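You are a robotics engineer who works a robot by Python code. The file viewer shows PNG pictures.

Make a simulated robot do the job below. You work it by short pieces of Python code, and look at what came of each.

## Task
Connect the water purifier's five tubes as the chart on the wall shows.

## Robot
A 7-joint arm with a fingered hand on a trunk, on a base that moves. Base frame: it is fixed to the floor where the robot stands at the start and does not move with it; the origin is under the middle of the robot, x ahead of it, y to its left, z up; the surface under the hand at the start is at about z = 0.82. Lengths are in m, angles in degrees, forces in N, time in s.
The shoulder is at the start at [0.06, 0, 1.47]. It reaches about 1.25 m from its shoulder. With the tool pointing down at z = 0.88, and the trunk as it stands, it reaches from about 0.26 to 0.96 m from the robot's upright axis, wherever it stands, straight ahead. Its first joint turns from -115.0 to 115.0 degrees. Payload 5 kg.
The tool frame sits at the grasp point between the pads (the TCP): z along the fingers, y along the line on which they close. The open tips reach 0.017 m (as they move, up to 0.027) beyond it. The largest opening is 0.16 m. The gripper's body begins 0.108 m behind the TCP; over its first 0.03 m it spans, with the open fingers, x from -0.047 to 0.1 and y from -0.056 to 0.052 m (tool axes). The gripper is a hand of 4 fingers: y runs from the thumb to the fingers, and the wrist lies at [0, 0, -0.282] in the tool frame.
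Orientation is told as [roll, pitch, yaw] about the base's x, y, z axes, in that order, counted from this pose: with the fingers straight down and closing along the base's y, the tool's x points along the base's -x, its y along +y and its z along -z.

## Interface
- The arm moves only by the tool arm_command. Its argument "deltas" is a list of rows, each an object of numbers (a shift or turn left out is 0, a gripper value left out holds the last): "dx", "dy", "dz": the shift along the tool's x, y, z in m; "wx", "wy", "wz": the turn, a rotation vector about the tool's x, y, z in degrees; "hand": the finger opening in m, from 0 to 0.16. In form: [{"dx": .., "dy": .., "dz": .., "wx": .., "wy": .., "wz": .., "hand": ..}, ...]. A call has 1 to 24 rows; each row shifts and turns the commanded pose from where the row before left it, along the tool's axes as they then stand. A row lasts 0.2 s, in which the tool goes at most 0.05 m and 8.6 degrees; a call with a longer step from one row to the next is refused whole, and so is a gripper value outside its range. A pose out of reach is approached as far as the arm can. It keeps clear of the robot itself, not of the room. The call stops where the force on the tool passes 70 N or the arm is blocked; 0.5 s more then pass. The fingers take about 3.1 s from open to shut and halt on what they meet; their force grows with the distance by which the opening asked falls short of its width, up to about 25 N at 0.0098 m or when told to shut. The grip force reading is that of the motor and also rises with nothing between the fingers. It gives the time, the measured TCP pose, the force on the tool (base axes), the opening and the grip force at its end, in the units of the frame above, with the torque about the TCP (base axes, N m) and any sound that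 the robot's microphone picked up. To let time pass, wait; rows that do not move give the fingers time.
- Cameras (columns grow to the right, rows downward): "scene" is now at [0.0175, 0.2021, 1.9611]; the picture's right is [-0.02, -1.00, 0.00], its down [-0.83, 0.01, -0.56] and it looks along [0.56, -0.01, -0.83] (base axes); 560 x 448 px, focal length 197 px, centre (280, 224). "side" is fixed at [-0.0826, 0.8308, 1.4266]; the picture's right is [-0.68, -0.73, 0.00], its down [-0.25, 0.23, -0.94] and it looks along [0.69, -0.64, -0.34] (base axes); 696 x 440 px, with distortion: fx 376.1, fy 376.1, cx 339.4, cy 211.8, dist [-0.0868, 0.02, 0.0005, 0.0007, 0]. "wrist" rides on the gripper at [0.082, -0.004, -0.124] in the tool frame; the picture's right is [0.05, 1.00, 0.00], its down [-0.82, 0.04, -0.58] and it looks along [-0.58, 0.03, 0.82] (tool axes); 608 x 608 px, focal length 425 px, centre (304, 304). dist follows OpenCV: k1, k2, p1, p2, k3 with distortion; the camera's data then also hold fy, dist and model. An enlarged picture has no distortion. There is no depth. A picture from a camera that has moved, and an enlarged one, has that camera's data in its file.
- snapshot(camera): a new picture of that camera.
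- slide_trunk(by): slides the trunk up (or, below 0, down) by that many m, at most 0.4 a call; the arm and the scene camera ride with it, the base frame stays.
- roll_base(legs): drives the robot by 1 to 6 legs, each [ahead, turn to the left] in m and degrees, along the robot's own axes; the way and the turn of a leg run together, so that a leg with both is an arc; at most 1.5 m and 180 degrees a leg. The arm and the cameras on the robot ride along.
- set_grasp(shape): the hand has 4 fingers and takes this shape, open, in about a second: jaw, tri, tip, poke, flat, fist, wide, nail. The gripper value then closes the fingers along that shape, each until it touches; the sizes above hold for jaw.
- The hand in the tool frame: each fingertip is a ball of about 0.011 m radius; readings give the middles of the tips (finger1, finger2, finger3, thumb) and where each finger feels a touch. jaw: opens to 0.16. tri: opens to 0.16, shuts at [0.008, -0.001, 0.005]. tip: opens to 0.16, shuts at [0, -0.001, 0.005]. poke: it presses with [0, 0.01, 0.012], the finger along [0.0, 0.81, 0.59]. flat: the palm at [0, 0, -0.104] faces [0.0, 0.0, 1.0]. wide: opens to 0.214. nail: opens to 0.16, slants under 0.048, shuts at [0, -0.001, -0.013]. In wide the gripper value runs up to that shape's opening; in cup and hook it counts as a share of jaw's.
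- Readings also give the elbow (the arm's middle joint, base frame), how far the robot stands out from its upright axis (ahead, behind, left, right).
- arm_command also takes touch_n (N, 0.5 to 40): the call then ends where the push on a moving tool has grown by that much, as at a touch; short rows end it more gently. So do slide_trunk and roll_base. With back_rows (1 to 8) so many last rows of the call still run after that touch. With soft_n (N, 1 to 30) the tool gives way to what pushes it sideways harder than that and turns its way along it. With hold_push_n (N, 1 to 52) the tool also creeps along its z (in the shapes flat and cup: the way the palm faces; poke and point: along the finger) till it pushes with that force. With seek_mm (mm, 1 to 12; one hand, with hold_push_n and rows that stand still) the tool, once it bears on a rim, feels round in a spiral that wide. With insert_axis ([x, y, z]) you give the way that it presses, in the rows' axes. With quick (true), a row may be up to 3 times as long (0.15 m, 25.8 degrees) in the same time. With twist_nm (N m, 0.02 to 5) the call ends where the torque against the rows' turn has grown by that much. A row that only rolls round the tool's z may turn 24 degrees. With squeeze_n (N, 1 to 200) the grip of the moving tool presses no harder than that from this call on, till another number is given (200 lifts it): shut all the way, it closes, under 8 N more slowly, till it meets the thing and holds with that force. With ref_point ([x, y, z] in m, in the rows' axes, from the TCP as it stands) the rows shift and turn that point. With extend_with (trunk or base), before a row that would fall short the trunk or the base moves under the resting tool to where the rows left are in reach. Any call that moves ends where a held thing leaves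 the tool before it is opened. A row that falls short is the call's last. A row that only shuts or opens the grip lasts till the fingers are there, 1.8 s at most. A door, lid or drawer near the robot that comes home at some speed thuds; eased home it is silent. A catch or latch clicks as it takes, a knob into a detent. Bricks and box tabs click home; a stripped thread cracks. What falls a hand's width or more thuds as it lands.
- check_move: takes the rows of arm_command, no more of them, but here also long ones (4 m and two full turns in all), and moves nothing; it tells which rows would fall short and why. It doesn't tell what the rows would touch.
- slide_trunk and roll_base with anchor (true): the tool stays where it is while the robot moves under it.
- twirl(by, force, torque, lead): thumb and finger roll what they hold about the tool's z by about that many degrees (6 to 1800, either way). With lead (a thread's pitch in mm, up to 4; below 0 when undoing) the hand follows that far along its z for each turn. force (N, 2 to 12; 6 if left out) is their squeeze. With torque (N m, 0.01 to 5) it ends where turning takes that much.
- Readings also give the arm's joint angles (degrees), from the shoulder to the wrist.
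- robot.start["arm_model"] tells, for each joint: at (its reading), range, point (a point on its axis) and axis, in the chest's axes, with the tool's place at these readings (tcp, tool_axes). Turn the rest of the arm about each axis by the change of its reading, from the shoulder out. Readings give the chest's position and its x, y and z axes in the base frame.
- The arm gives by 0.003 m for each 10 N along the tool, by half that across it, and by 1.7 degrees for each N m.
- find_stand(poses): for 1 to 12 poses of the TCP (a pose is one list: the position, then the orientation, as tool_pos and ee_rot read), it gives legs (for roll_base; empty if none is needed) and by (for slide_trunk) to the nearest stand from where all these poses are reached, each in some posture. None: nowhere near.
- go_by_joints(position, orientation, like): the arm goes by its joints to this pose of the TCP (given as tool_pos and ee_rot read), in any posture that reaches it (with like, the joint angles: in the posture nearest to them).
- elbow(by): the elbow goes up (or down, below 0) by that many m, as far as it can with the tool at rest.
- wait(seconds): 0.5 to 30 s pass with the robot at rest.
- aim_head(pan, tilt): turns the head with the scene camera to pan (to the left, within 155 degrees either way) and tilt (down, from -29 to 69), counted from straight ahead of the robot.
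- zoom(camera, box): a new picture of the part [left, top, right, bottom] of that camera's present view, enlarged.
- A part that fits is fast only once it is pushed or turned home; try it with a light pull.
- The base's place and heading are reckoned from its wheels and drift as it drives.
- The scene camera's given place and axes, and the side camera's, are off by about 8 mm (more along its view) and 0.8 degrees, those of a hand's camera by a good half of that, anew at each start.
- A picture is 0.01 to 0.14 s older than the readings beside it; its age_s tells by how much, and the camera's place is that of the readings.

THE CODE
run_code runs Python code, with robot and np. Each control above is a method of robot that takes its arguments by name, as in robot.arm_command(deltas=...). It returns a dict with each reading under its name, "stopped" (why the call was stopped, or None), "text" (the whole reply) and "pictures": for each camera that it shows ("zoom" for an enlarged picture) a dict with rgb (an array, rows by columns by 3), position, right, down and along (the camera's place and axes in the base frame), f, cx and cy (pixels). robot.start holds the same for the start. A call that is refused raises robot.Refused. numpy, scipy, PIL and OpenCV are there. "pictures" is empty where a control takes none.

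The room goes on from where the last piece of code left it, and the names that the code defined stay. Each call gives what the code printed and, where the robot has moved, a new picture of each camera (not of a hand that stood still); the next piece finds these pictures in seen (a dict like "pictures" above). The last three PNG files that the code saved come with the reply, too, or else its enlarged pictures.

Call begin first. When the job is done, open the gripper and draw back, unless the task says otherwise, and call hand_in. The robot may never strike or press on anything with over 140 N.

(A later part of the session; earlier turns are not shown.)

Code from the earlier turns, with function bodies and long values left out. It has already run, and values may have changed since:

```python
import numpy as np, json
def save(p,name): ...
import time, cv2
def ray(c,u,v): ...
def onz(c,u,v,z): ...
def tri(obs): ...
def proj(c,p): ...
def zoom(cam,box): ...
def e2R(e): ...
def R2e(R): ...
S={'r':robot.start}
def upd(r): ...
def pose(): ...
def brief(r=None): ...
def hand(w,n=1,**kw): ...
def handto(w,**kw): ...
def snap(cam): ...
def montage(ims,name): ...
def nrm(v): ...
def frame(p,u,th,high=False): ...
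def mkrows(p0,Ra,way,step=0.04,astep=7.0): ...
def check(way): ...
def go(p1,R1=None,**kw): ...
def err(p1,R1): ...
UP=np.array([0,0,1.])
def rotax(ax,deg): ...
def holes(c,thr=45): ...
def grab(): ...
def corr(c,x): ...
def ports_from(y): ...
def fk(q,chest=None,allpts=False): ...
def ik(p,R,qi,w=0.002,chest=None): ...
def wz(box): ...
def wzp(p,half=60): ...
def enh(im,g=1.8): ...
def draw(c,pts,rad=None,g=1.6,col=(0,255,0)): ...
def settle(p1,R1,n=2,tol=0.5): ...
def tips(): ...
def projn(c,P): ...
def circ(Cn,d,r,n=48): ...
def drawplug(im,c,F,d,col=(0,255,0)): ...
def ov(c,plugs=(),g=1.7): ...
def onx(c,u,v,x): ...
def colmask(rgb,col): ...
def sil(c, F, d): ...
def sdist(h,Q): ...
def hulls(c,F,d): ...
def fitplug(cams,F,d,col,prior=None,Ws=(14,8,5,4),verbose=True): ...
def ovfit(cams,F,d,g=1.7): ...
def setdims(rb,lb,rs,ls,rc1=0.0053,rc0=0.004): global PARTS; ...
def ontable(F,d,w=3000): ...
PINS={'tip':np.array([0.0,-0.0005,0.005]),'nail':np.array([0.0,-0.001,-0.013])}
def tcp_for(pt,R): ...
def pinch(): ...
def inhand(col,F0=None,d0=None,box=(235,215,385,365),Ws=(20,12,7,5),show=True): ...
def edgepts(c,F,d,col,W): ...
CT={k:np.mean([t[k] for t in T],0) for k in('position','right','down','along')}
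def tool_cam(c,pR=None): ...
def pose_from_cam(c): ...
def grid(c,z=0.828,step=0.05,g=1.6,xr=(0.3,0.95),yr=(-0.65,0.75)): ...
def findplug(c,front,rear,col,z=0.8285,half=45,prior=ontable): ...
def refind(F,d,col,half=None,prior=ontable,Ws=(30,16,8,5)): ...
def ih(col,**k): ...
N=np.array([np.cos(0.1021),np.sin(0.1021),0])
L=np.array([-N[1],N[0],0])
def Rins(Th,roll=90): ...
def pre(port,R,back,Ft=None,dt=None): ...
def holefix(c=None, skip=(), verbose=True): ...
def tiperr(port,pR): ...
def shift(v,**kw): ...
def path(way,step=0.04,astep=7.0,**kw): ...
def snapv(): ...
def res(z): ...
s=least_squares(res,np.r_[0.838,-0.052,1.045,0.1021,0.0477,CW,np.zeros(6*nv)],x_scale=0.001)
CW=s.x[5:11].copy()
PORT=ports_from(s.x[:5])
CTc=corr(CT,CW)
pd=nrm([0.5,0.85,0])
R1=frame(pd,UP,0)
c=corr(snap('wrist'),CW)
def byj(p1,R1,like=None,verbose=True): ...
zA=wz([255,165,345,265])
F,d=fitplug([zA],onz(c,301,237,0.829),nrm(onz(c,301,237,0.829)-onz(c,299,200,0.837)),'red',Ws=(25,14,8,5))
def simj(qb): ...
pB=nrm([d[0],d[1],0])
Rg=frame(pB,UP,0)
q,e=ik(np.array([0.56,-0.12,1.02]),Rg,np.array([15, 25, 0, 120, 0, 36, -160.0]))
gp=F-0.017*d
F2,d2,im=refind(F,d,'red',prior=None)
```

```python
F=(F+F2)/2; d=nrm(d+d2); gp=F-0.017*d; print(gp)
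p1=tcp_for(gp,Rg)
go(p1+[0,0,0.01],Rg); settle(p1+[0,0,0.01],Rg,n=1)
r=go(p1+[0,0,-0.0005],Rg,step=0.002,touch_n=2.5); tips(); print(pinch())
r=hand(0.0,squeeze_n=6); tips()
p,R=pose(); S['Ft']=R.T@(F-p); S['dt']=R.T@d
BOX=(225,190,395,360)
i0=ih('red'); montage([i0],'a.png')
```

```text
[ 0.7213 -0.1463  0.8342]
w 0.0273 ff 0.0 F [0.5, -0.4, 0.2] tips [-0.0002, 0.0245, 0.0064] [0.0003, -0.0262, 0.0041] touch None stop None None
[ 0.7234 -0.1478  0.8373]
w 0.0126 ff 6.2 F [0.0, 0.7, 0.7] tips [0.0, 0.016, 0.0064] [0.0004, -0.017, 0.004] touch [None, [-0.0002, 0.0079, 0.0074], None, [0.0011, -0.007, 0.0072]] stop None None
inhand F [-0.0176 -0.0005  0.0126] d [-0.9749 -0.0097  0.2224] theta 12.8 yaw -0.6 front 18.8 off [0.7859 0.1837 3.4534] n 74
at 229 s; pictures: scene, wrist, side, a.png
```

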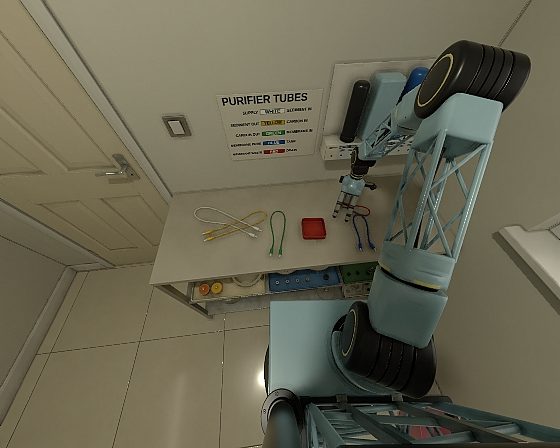

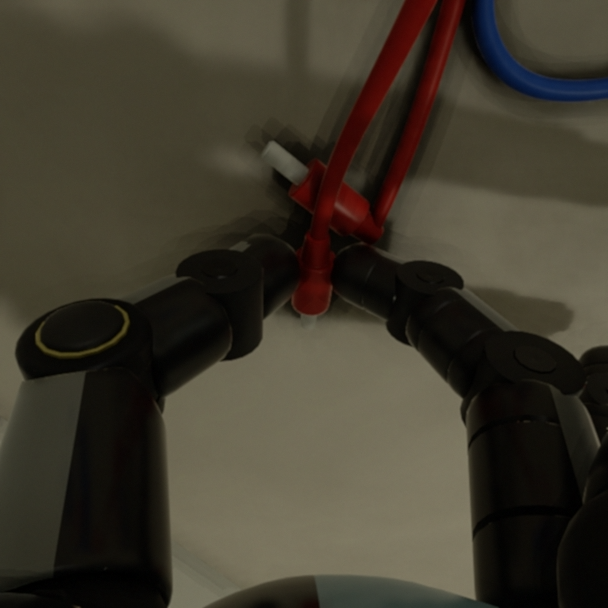

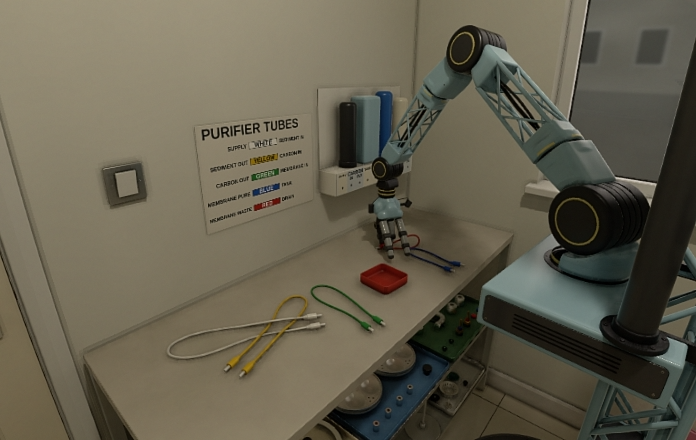

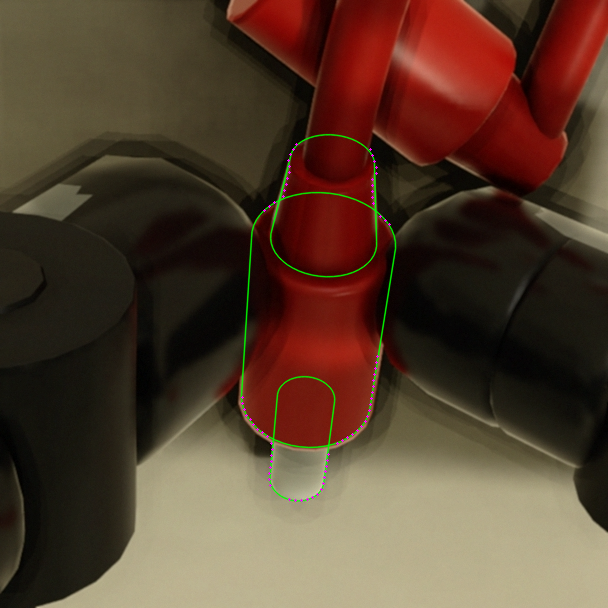

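```python
def tmove(v,step=0.01,**kw):
    v=np.array(v,float); n=int(max(1,np.ceil(np.linalg.norm(v)/step)))
    r=upd(robot.arm_command(deltas=[dict(dx=float(v[0]/n),dy=float(v[1]/n),dz=float(v[2]/n))]*n,**kw))
    for ln in r['text'].split('\n'):
        if 'out of reach' in ln or 'sound' in ln or 'heard' in ln: print('!!',ln)
    if r['stopped']: print('STOPPED',r['stopped'][:90])
    return r
def wmove(v,**kw): return tmove(pose()[1].T@np.array(v,float),**kw)
def centre(col,front=0.017,deep=0.0,**kw):
    v=S['Ft']-front*S['dt']-PINS[S['r']['shape']]+np.array([0,0,deep])
    print('centre by',v*1000); r=tmove(v,**kw); S['Ft']=S['Ft']-v; return ih(col,Ws=(14,7,5))
handto(0.024)
i0=ih('red')
i1=centre('red',step=0.002,touch_n=3); tips()
r=hand(0.0,squeeze_n=6); tips()
i2=ih('red'); montage([i0,i1,i2],'a.png')
```

```text
inhand F [-0.0168 -0.0002  0.0125] d [-0.9696 -0.0013  0.2447] theta 14.2 yaw -0.1 front 18.2 off [0.7658 0.3043 3.0353] n 122
centre by [-0.3543  0.3028  3.3181]
STOPPED stopped in row 2: the force on the tool changed by as much as was asked; the commanded pos
inhand F [-0.0167 -0.001   0.0107] d [-0.972  -0.0028  0.2349] theta 13.6 yaw -0.2 front 17.6 off [ 0.3861 -0.4122  1.5925] n 124
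w 0.0248 ff 0.1 F [0.1, 0.6, 1.1] tips [0.0005, 0.0219, 0.0059] [-0.0004, -0.0235, 0.0039] touch [None, None, None, [-0.0021, -0.0275, 0.0186]] stop stopped in row 2: the force on the tool changed by as much as was asked; the commanded pose now lies on the row's line, as far along as the tool got None
w 0.0138 ff 6.2 F [1.0, -0.4, -0.4] tips [-0.0001, 0.0157, 0.0054] [-0.0001, -0.0191, 0.0032] touch [None, [-0.0005, 0.0065, 0.0067], None, [0.0, -0.0093, 0.0061]] stop None None
inhand F [-0.0165 -0.0014  0.0105] d [-0.9753  0.0018  0.2209] theta 12.8 yaw 0.1 front 17.3 off [ 0.3734 -0.919   1.6563] n 79
at 233 s; pictures: scene, wrist, side, a.png
```

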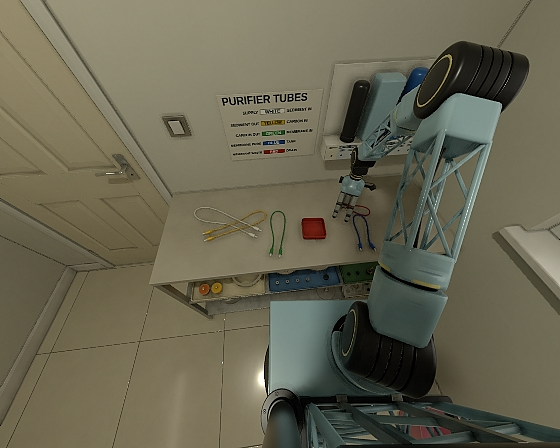

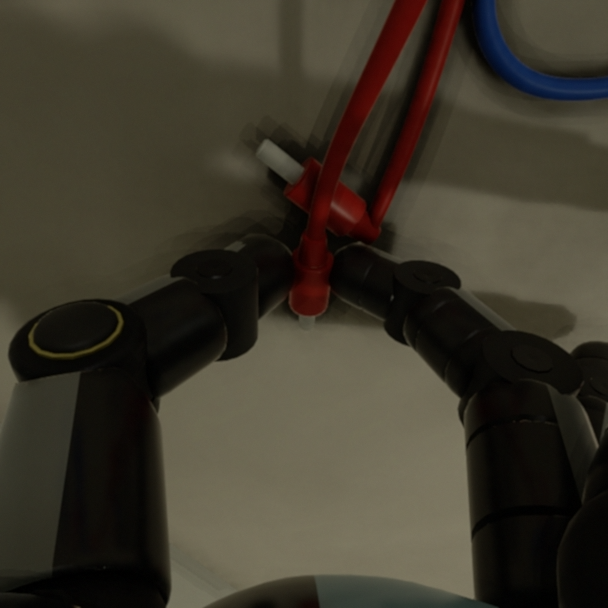

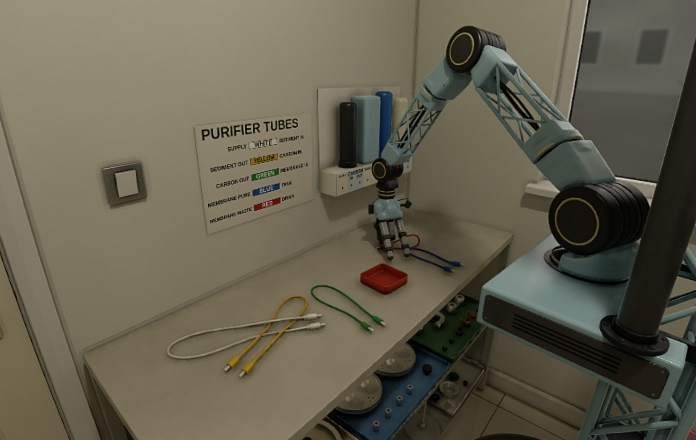

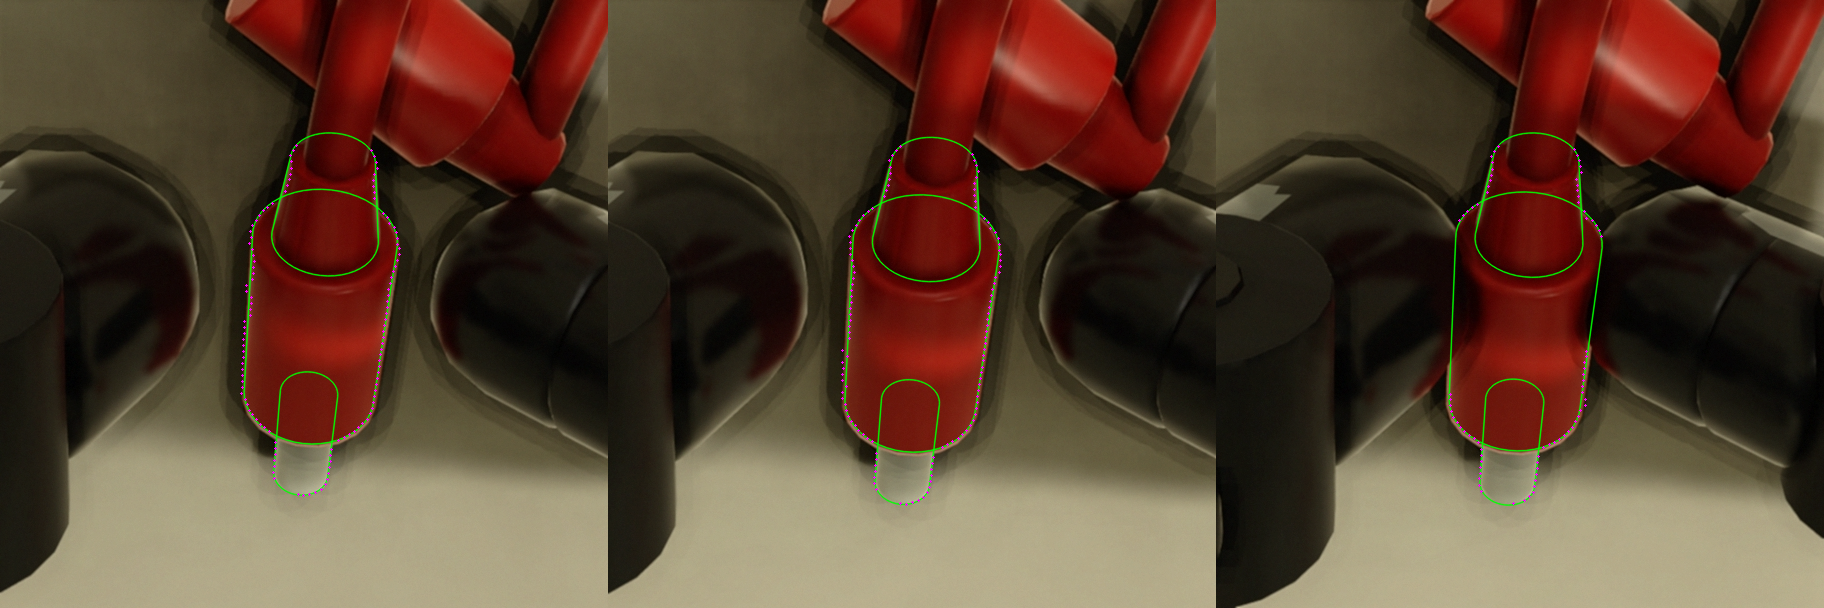

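```python
r=hand(0.0,squeeze_n=12)
p,R=pose(); Ri=Rins(22)
r=path([(p+[-0.01,-0.02,0.10],R),([0.69,-0.2,1.06],rotax(UP,30)@frame(N,UP,0)),(pre(5,Ri,0.08)+[0,0,0.02],Ri),(pre(5,Ri,0.015),Ri)],step=0.04,astep=7); brief(); tips()
c=corr(snap('wrist'),CW)
i0=ih('red'); pR=holefix(c); e=tiperr(5,pR)
montage([i0],'a.png')
```

```text
t 239.3 pos [0.814, -0.2918, 1.0437] rot [-90.0, 0.3, 27.5] F [-1.0, 0.4, -1.0] T [0.03, -0.04, 0.02] w 0.0122 ff 12.5 stop None
   q [-22.3, 56.6, -33.7, 107.6, -107.5, 57.1, -9.5] elbow [0.4749, 0.1447, 1.4107]
w 0.0122 ff 12.5 F [-1.0, 0.4, -1.0] tips [-0.0007, 0.0145, 0.0064] [-0.0002, -0.0177, 0.0028] touch [None, [-0.0002, 0.0076, 0.0059], None, [0.0009, -0.0074, 0.0058]] stop None None
inhand F [-0.0175 -0.0021  0.0126] d [-0.9844 -0.0435  0.1703] theta 9.8 yaw -2.5 front 18.6 off [ 0.7976 -0.7657  4.4155] n 78
holes [9, 8, 7, 5, 4] shift [-0.3345 -0.0267 -0.3658] res 0.08552630219094226
tip rel port (N,L,U) mm [-13.5589  -1.6421  -0.101 ] dir left 12.0 up 2.3
at 240 s; pictures: scene, wrist, side, a.png
```

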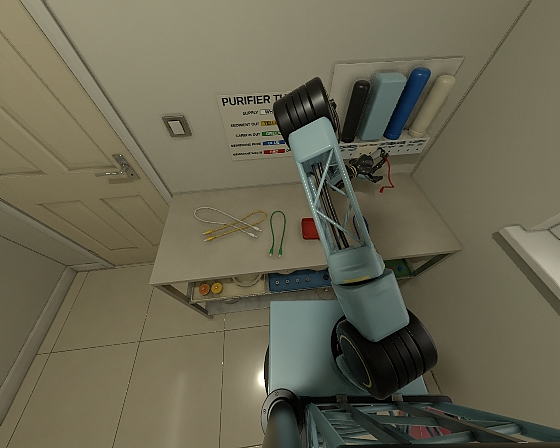

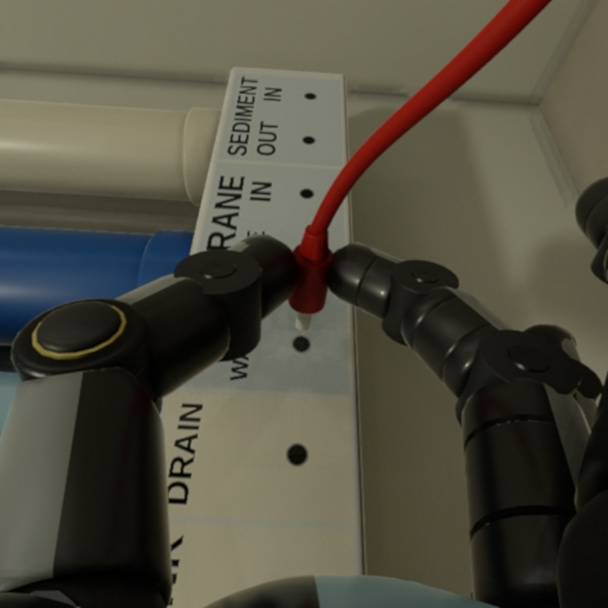

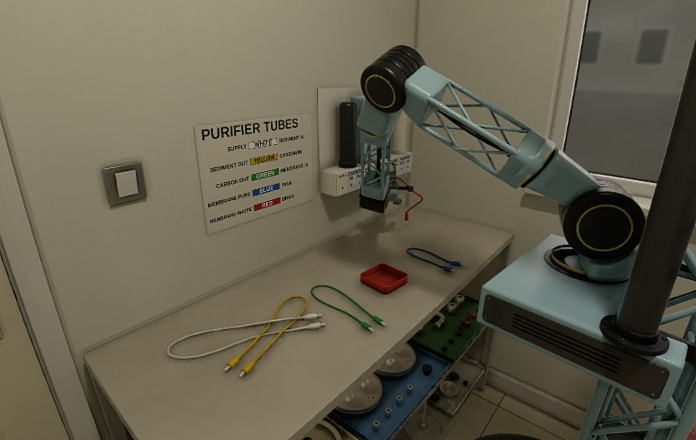

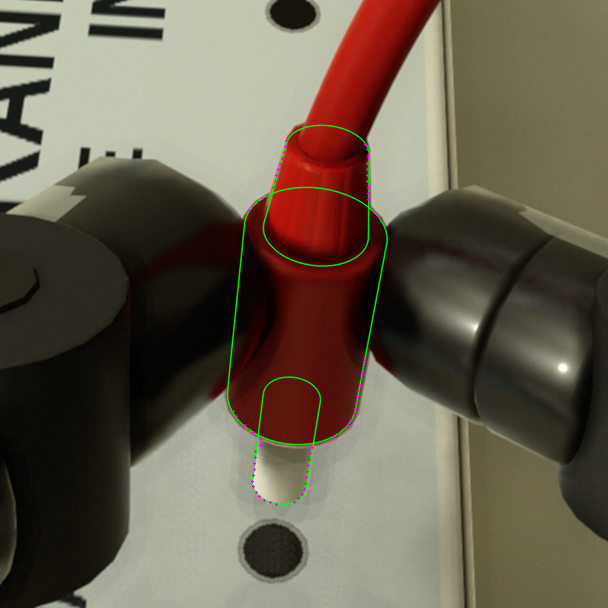

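```python
def aim(port,pR,back):
    p,R=pR; tip=p+R@(S['Ft']+0.0145*S['dt']); cam=p+R@CTc['position']; los=nrm(tip-cam)
    return PORT[port]-back*los-tip, los
def look(col,port,Ws=(14,7,5),skip=()):
    c=corr(snap('wrist'),CW); im=ih(col,Ws=Ws); pR=holefix(c,skip=tuple(skip)+(port,)); e=tiperr(port,pR)
    ct=tool_cam(S['zlast']); p,R=pR
    P=projn(ct,(circ(PORT[port],N,0.0037)-p)@R); cv2.polylines(im,[np.round((P-.5)*16).astype(np.int32)],True,(0,255,255),1,cv2.LINE_AA,4)
    return im,pR,e
_wz=wz
def wz(box):
    S['zlast']=_wz(box); return S['zlast']
v,los=aim(5,pR,0.005); r=wmove(v)
i0,pR,e=look('red',5)
v,los=aim(5,pR,0.005); print(v*1000); r=wmove(v)
r=wmove(los*0.008,step=0.001,touch_n=2); tips()
i1,pR,e=look('red',5)
montage([i0,i1],'a.png')
```

```text
inhand F [-0.0172 -0.0025  0.0141] d [-0.9847 -0.057   0.1647] theta 9.5 yaw -3.3 front 18.5 off [ 1.0691 -0.9018  6.0791] n 76
holes [8, 7, 4] shift [-0.9425 -0.5188  0.723 ] res 0.15949052838095668
tip rel port (N,L,U) mm [-4.4591  1.3013  0.1544] dir left 12.4 up 3.1
[ 0.013   1.217  -0.0273]
w 0.0114 ff 12.2 F [-0.6, 0.7, -0.2] tips [-0.0007, 0.0145, 0.0064] [-0.0001, -0.0166, 0.0031] touch [None, [0.0011, 0.0059, 0.0076], None, [0.0002, -0.0085, 0.0063]] stop None None
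inhand F [-0.0173 -0.0022  0.014 ] d [-0.9913 -0.046   0.1232] theta 7.1 yaw -2.6 front 18.4 off [ 0.8811 -0.8853  6.7597] n 79
holes [8, 7, 4] shift [0.0413 0.1904 1.4932] res 0.09630997511209216
tip rel port (N,L,U) mm [ 2.0248 -1.3044  0.9211] dir left 14.8 up 2.4
at 250 s; pictures: scene, wrist, side, a.png
```

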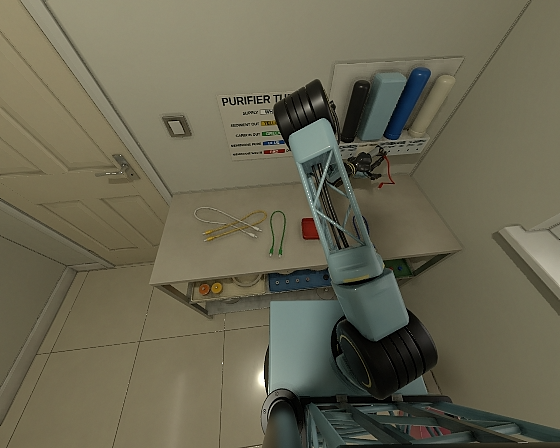

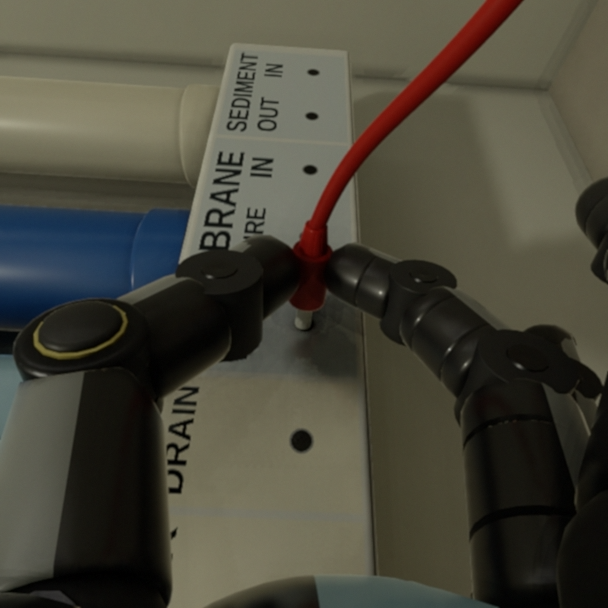

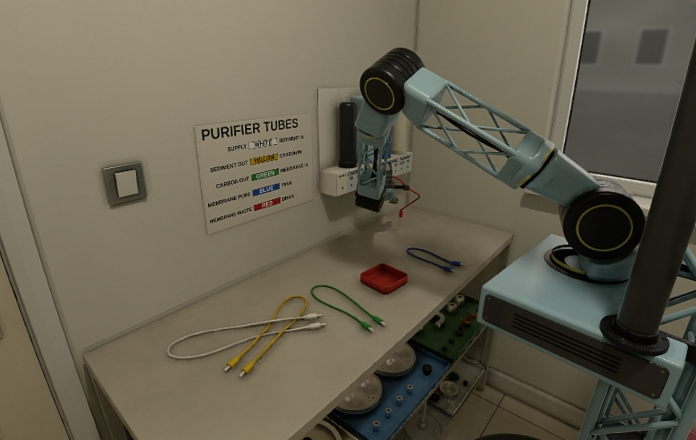

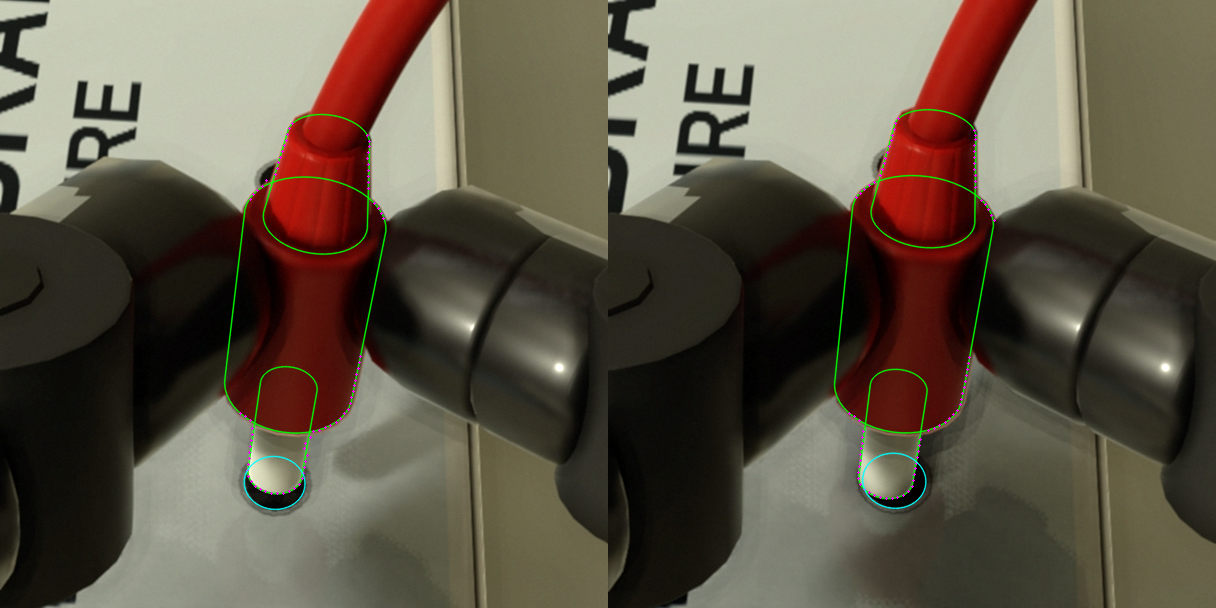

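```python
def wrows(vs):
    R=pose()[1]; return [dict(zip(('dx','dy','dz'),map(float,R.T@np.array(v,float)))) for v in vs]
def axis_t(v): return [float(x) for x in pose()[1].T@v]
def run(rows,**kw):
    r=upd(robot.arm_command(deltas=rows,**kw))
    for ln in r['text'].split('\n'):
        if not ln.split(':')[0] in ('clock','tool_pos','ee_rot','wrist_force','wrist_torque','gripper_width','finger_force','shape','fingertips','touch','joint angles','elbow','trunk travel left (down, up)','robot x, y, heading','stands out','chest position','chest axes','head pan, tilt',"joints allow a turn about the tool's z of"): print('!!',ln[:260])
    return r
pa=pose()[0]
vs=[-0.0009*UP+0.0012*L+0.0005*N]+[0.0019*L+0.0012*N]*4+[0.002*N]*2
r=run(wrows(vs),touch_n=7); tips(); print((pose()[0]-pa)@np.array([N,L,UP]).T*1000)
i1,pR,e=look('red',5)
montage([i1],'a.png')
```

```text
!! heard: thud
!! stopped in row 1: the held thing left the tool; the commanded pose is now the measured one
w 0.0 ff 11.7 F [1.0, 1.2, 0.7] tips [-0.0006, 0.0067, 0.0056] [0.0003, -0.0102, 0.0048] touch None stop stopped in row 1: the held thing left the tool; the commanded pose is now the measured one None
[-0.1301 -0.2882  0.2   ]
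inhand F [-0.0079 -0.0031 -0.0003] d [-0.9763  0.0622  0.2073] theta 12.0 yaw 3.6 front 6.5 off [-1.6082 -2.967  -6.683 ] n 23
holes [8, 7, 6, 4] shift [-0.1171  0.1349  1.3315] res 0.7195667427949388
tip rel port (N,L,U) mm [-11.8708   7.2363   0.3037] dir left 9.9 up -3.8
at 253 s; pictures: scene, wrist, side, a.png
```

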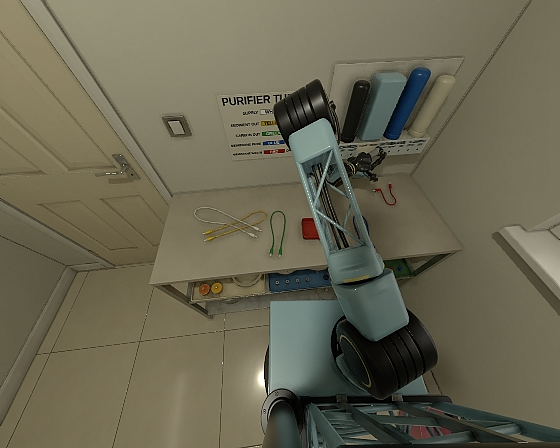

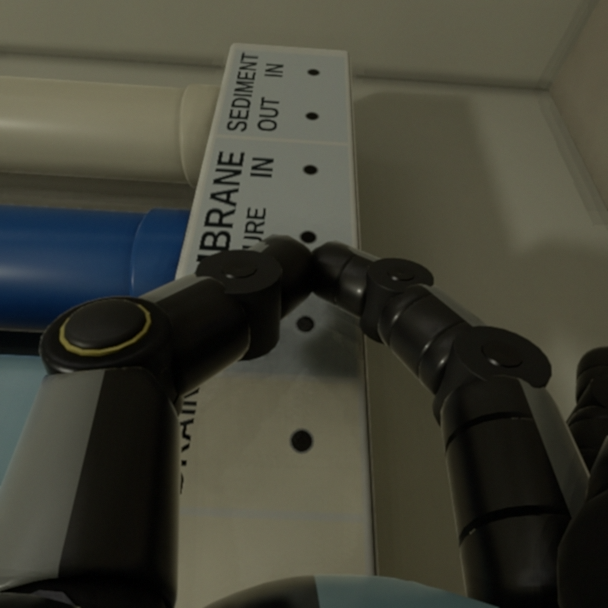

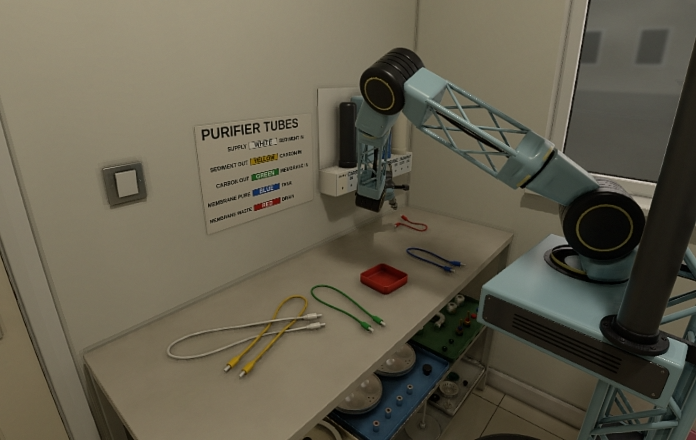

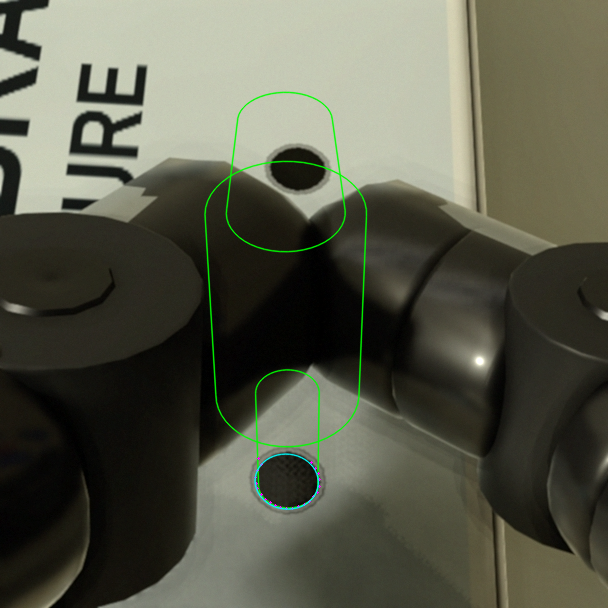

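```python
r=wmove(-0.12*N+0.02*UP,step=0.03)
upd(robot.set_grasp(shape='nail'))
R1=frame(N,UP,-10)
q,e=ik(np.array([0.66,-0.3,1.02]),R1,np.array([25, 35, 0, 110, 0, 45, -120.0])); print(q); simj(q)
```

```text
[  22.7346   35.395    -2.4352   92.6768   -4.2138   60.6326 -118.3219]
tcp range [ 0.5775 -0.3853  0.9844] [ 0.7108 -0.2989  1.0628]
at 255 s; pictures: scene, wrist, side
```

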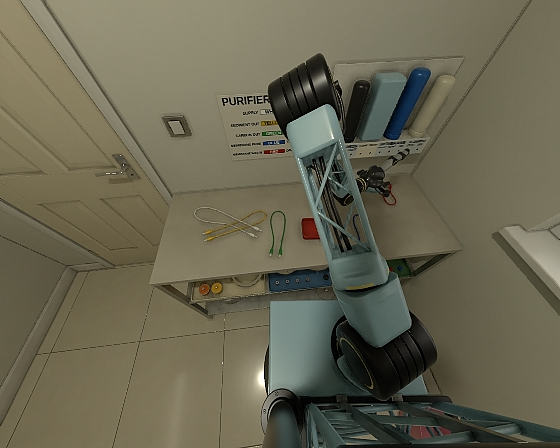

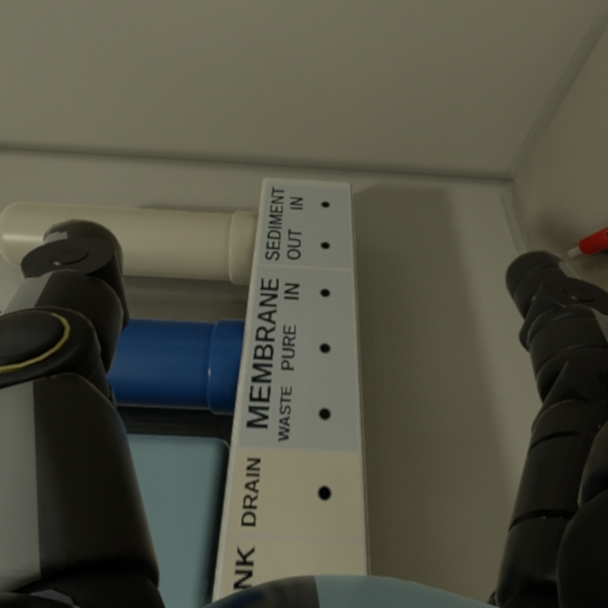

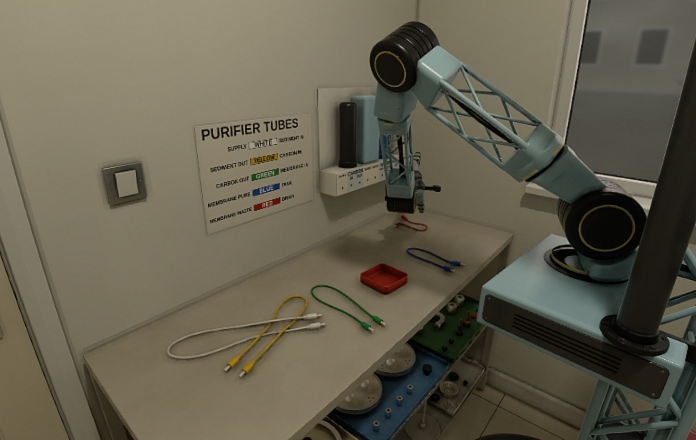

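```python
byj([0.66,-0.3,1.02],R1,q)
r=go([0.72,-0.38,0.95],R1); upd(robot.wait(seconds=0.5))
c=corr(snap('wrist'),CW)
montage([grid(c,g=2.0)],'a.png')
t=time.time(); fitplug([zA],F,d,'red',Ws=(14,7,5)); print(time.time()-t)
t=time.time(); holes(c); print(time.time()-t)
t=time.time(); z=zoom('wrist',[200,200,300,300]); print(time.time()-t)
```

```text
ik [  23.   35.   -2.   93.   -4.   61. -118.] 0.0
t 259.8 pos [0.6602, -0.3001, 1.0213] rot [0.1, 9.9, 5.9] F [0.1, 0.2, 0.0] T [0.02, -0.06, 0.03] w 0.1598 ff 0.1 stop None
   q [24.2, 35.2, -0.3, 92.9, -5.6, 60.6, -117.2] elbow [0.3555, -0.133, 1.5495]
fit [ 0.7287 -0.1313  0.8292] [ 0.4118  0.8734 -0.26  ] n [186] med 0.44
0.8201255798339844
0.028583765029907227
0.6789360046386719
at 261 s; pictures: scene, wrist, side, a.png
```

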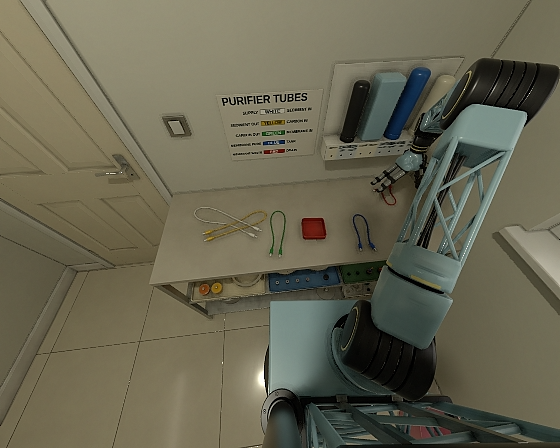

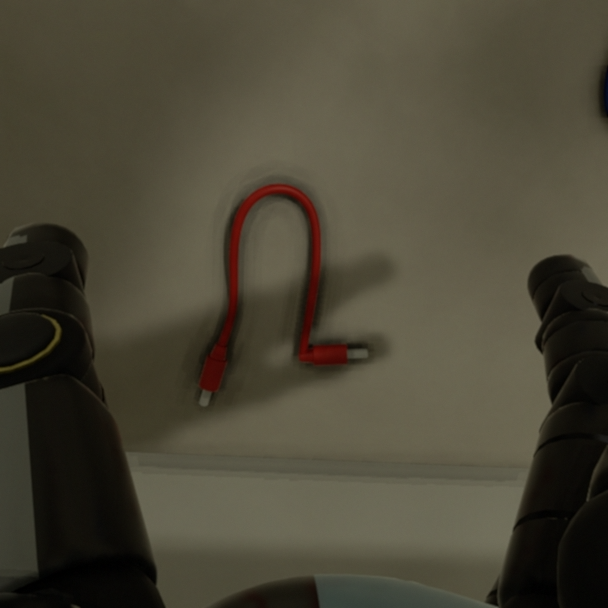

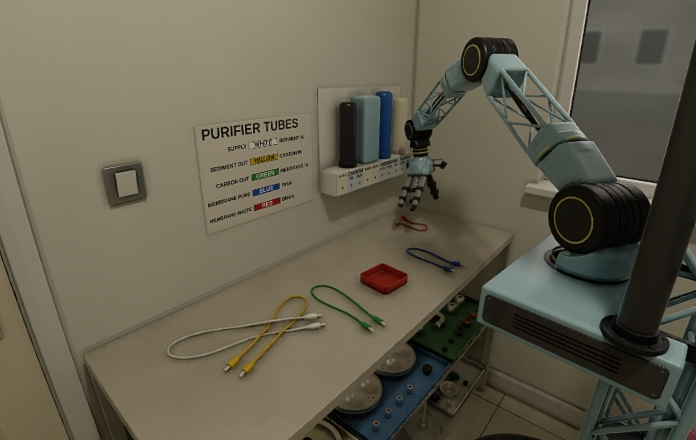

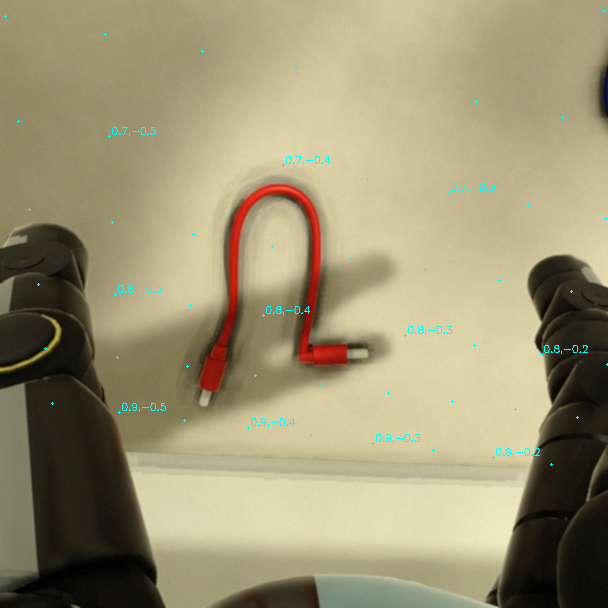

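```python
ub=onz(c,278,189,0.8245); print(ub)
Rg=rotax(L,1)@frame(L,UP,0)
r=go([0.6,-0.36,1.02],R1)
q,e=ik(np.array([0.6,-0.36,1.02]),Rg,np.array([33, 30, 0, 105, 0, 45, 140.0])); print(q); simj(q)
byj([0.6,-0.36,1.02],Rg,q)
handto(0.025)
p1=tcp_for([ub[0],ub[1],0.85],Rg); go(p1,Rg); settle(p1,Rg,n=1); brief()
```

```text
[ 0.7146 -0.4017  0.8245]
[ 32.8523  29.4856  -0.6896 102.6166  -0.404   48.6848 140.972 ]
tcp range [ 0.5991 -0.36    1.0196] [ 0.6    -0.3584  1.0208]
ik [ 33.  29.  -1. 103.  -0.  49. 141.] 0.0
t 272.0 pos [0.5996, -0.3595, 1.0213] rot [1.0, 0.0, 96.1] F [0.4, 0.3, -0.1] T [0.0, 0.03, 0.02] w 0.1598 ff 0.1 stop None
   q [32.1, 29.3, -1.7, 102.9, 0.3, 48.5, 140.3] elbow [0.2988, -0.151, 1.5787]
t 277.5 pos [0.7162, -0.4042, 0.8392] rot [1.1, 0.1, 96.0] F [-0.3, 0.8, -0.5] T [-0.01, -0.04, 0.02] w 0.0258 ff 0.1 stop None
   q [30.3, 53.5, -1.7, 83.4, 0.8, 43.9, 142.2] elbow [0.4272, -0.217, 1.4272]
at 278 s; pictures: scene, wrist, side
```

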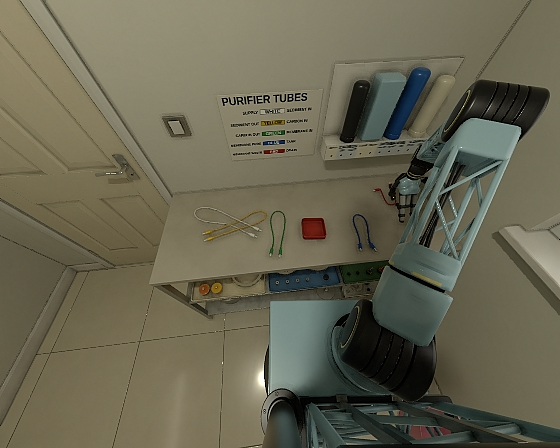

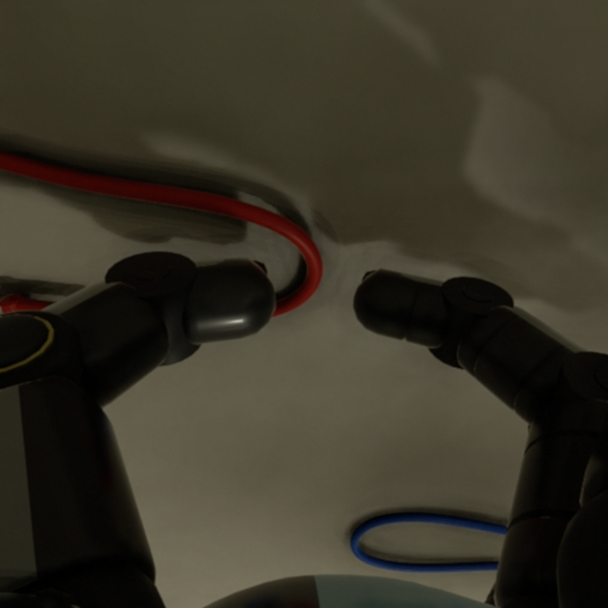

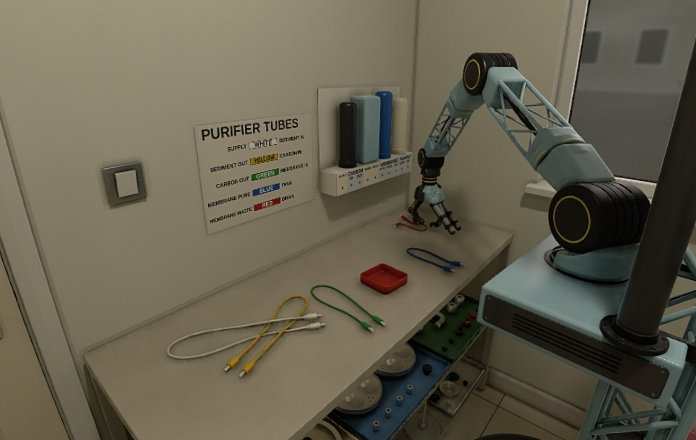

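```python
r=wmove([0,0,-0.028],step=0.003,touch_n=2.5); tips(); print(pinch())
r=hand(0.004,squeeze_n=4); tips()
r=wmove([0,0,0.002]); 
r=wmove(-0.16*N+0.0*L,step=0.015); tips()
r=handto(0.025); r=wmove([0,0,0.10],step=0.03)
r=wmove(0.08*N,step=0.03); upd(robot.wait(seconds=0.5))
c=corr(snap('wrist'),CW)
montage([grid(c,g=2.0)],'a.png')
```

```text
STOPPED stopped in row 9: the force on the tool changed by as much as was asked; the commanded pos
w 0.0261 ff 0.1 F [-0.2, 0.1, 2.0] tips [0.0001, 0.0229, -0.0124] [0.0002, -0.0251, -0.0134] touch [None, None, None, [-0.0004, -0.0246, -0.0017]] stop stopped in row 9: the force on the tool changed by as much as was asked; the commanded pose now lies on the row's line, as far along as the tool got None
[ 0.7175 -0.4003  0.8322]
w 0.0063 ff 3.7 F [-0.3, 0.2, 0.2] tips [0.0008, 0.0112, -0.0116] [0.0002, -0.0163, -0.0152] touch [None, None, None, [-0.0002, -0.0169, -0.0019]] stop None None
w 0.0034 ff 0.7 F [-0.7, -1.0, 0.3] tips [0.0001, 0.0106, -0.0113] [0.0003, -0.015, -0.0144] touch None stop None None
at 290 s; pictures: scene, wrist, side, a.png
```

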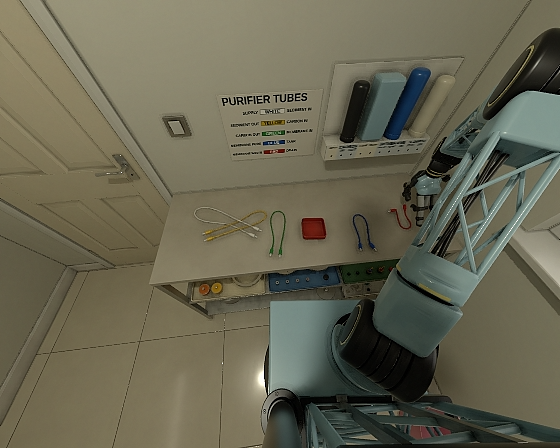

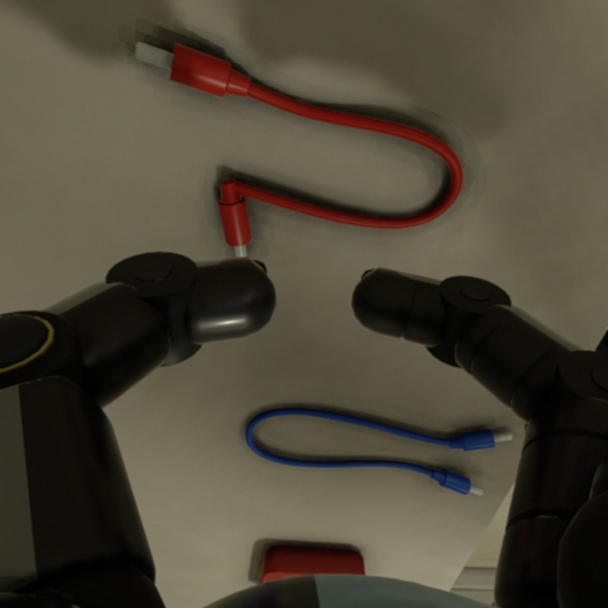

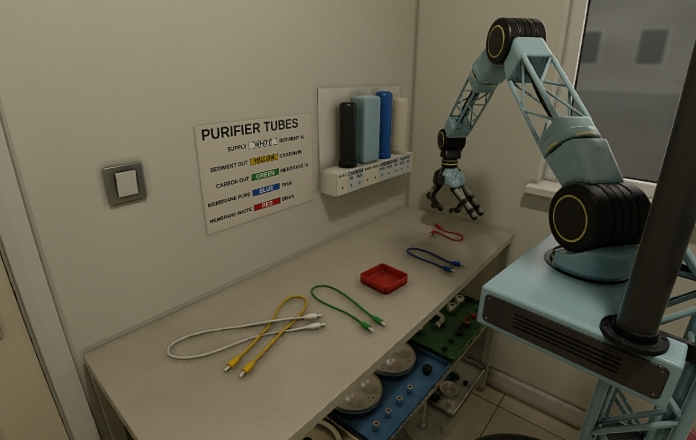

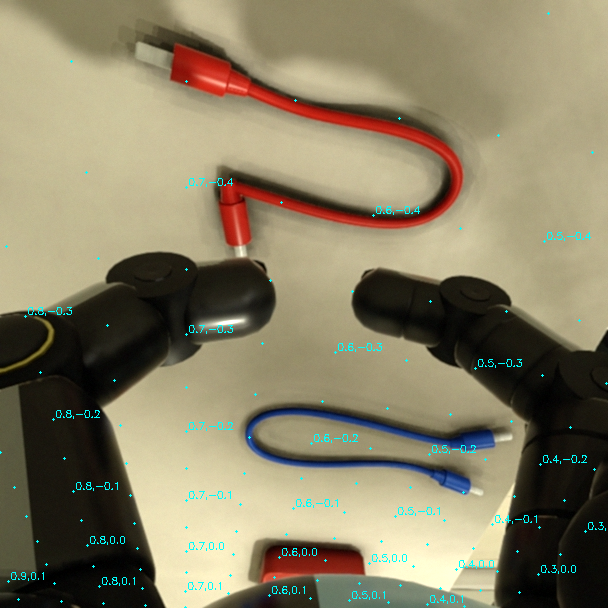

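```python
F,d,im=findplug(c,(175,62),(226,78),'red',half=65)
def home_q(p1,R1):
    yaw=np.degrees(np.arctan2(-R1[1,0],-R1[0,0])); q1=-np.degrees(np.arctan2(p1[1],p1[0]-0.06))
    return ik(np.array(p1),R1,np.array([q1,35,0,108,0,40,np.clip(((-yaw-q1-90+180)%360)-180,-165,165)]))
def goto_j(p1,R1,like=None):
    q,e=home_q(p1,R1) if like is None else ik(np.array(p1),R1,np.array(like,float))
    print('q',q.round(0),round(e,3)); simj(q); return byj(p1,R1,q,verbose=False)
def hover(F,d,front=0.017,roll=1.0,h=0.03,w=0.024):
    pB=nrm([d[0],d[1],0]); gp=F-front*d; Rg=rotax(pB,roll)@frame(pB,UP,0)
    p1=tcp_for([gp[0],gp[1],0.832+h],Rg)
    if abs(S['r']['gripper_width']-w)>0.003: handto(w)
    path([(p1+[0,0,0.03],Rg),(p1,Rg)]); return Rg
def totool(F,d):
    p,R=pose(); S['Ft']=R.T@(F-p); S['dt']=R.T@d
def down_and_grip(col,F,d,front=0.017,push=6,sq=5):
    F,d,im=refind(F,d,col); ims=[im]
    p,R=pose_from_cam(S['zlast']); S['Ft']=R.T@(F-p); S['dt']=R.T@d
    v=S['Ft']-front*S['dt']-PINS['nail']-np.array([0,-0.001,0])
    tmove([v[0],v[1],v[2]-0.011]); S['Ft']=S['Ft']-[v[0],v[1],v[2]-0.011]
    r=tmove([0,0,0.014],step=0.002,touch_n=2.5); tips(); print(pinch()); totool(F,d)
    return ims
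BOXN=(225,215,395,385); BOX=BOXN
pB=nrm([d[0],d[1],0]); Rg=frame(pB,UP,0)
r=go([0.62,-0.38,1.0],pose()[1])
goto_j([0.62,-0.38,1.0],Rg)
hover(F,d); brief()
ims=down_and_grip('red',F,d)
ims.append(ih('red')); montage(ims,'a.png')
```

```text
fit [ 0.7046 -0.4578  0.8346] [ 0.9613 -0.1823  0.2066] n [214] med 0.3
q [  34.   33.   -0.  100.   -0.   47. -113.] 0.0
tcp range [ 0.6191 -0.3821  1.    ] [ 0.62   -0.38    1.0004]
t 299.4 pos [0.6204, -0.3801, 0.9999] rot [-0.2, 0.1, -10.9] F [-0.2, 1.0, -0.2] T [0.01, 0.05, 0.01] w 0.0227 ff 0.0 stop None
   q [34.9, 32.9, 1.1, 99.5, -1.0, 47.5, -112.4] elbow [0.3138, -0.1742, 1.5601]
t 301.0 pos [0.69, -0.452, 0.849] rot [1.3, 0.3, -10.6] F [0.3, -0.1, -0.8] T [-0.01, 0.04, 0.02] w 0.0227 ff 0.2 stop None
   q [37.5, 53.2, 2.4, 82.5, -1.3, 45.1, -114.5] elbow [0.3989, -0.2571, 1.4307]
fit [ 0.7046 -0.4572  0.8327] [ 0.9666 -0.1822  0.1803] n [148] med 0.32
STOPPED stopped in row 6: the force on the tool changed by as much as was asked; the commanded pos
w 0.0241 ff 0.1 F [0.3, 0.6, 1.6] tips [0.0002, 0.0227, -0.0107] [-0.0004, -0.0248, -0.014] touch [None, None, None, [-0.0006, -0.0248, -0.001]] stop stopped in row 6: the force on the tool changed by as much as was asked; the commanded pose now lies on the row's line, as far along as the tool got None
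[ 0.687  -0.4545  0.8325]
inhand F [-0.0182 -0.0002 -0.0137] d [-0.9822  0.0044 -0.1878] theta -10.8 yaw 0.3 front 18.0 off [-0.5079  0.7067  2.6733] n 165
at 304 s; pictures: scene, wrist, side, a.png
```

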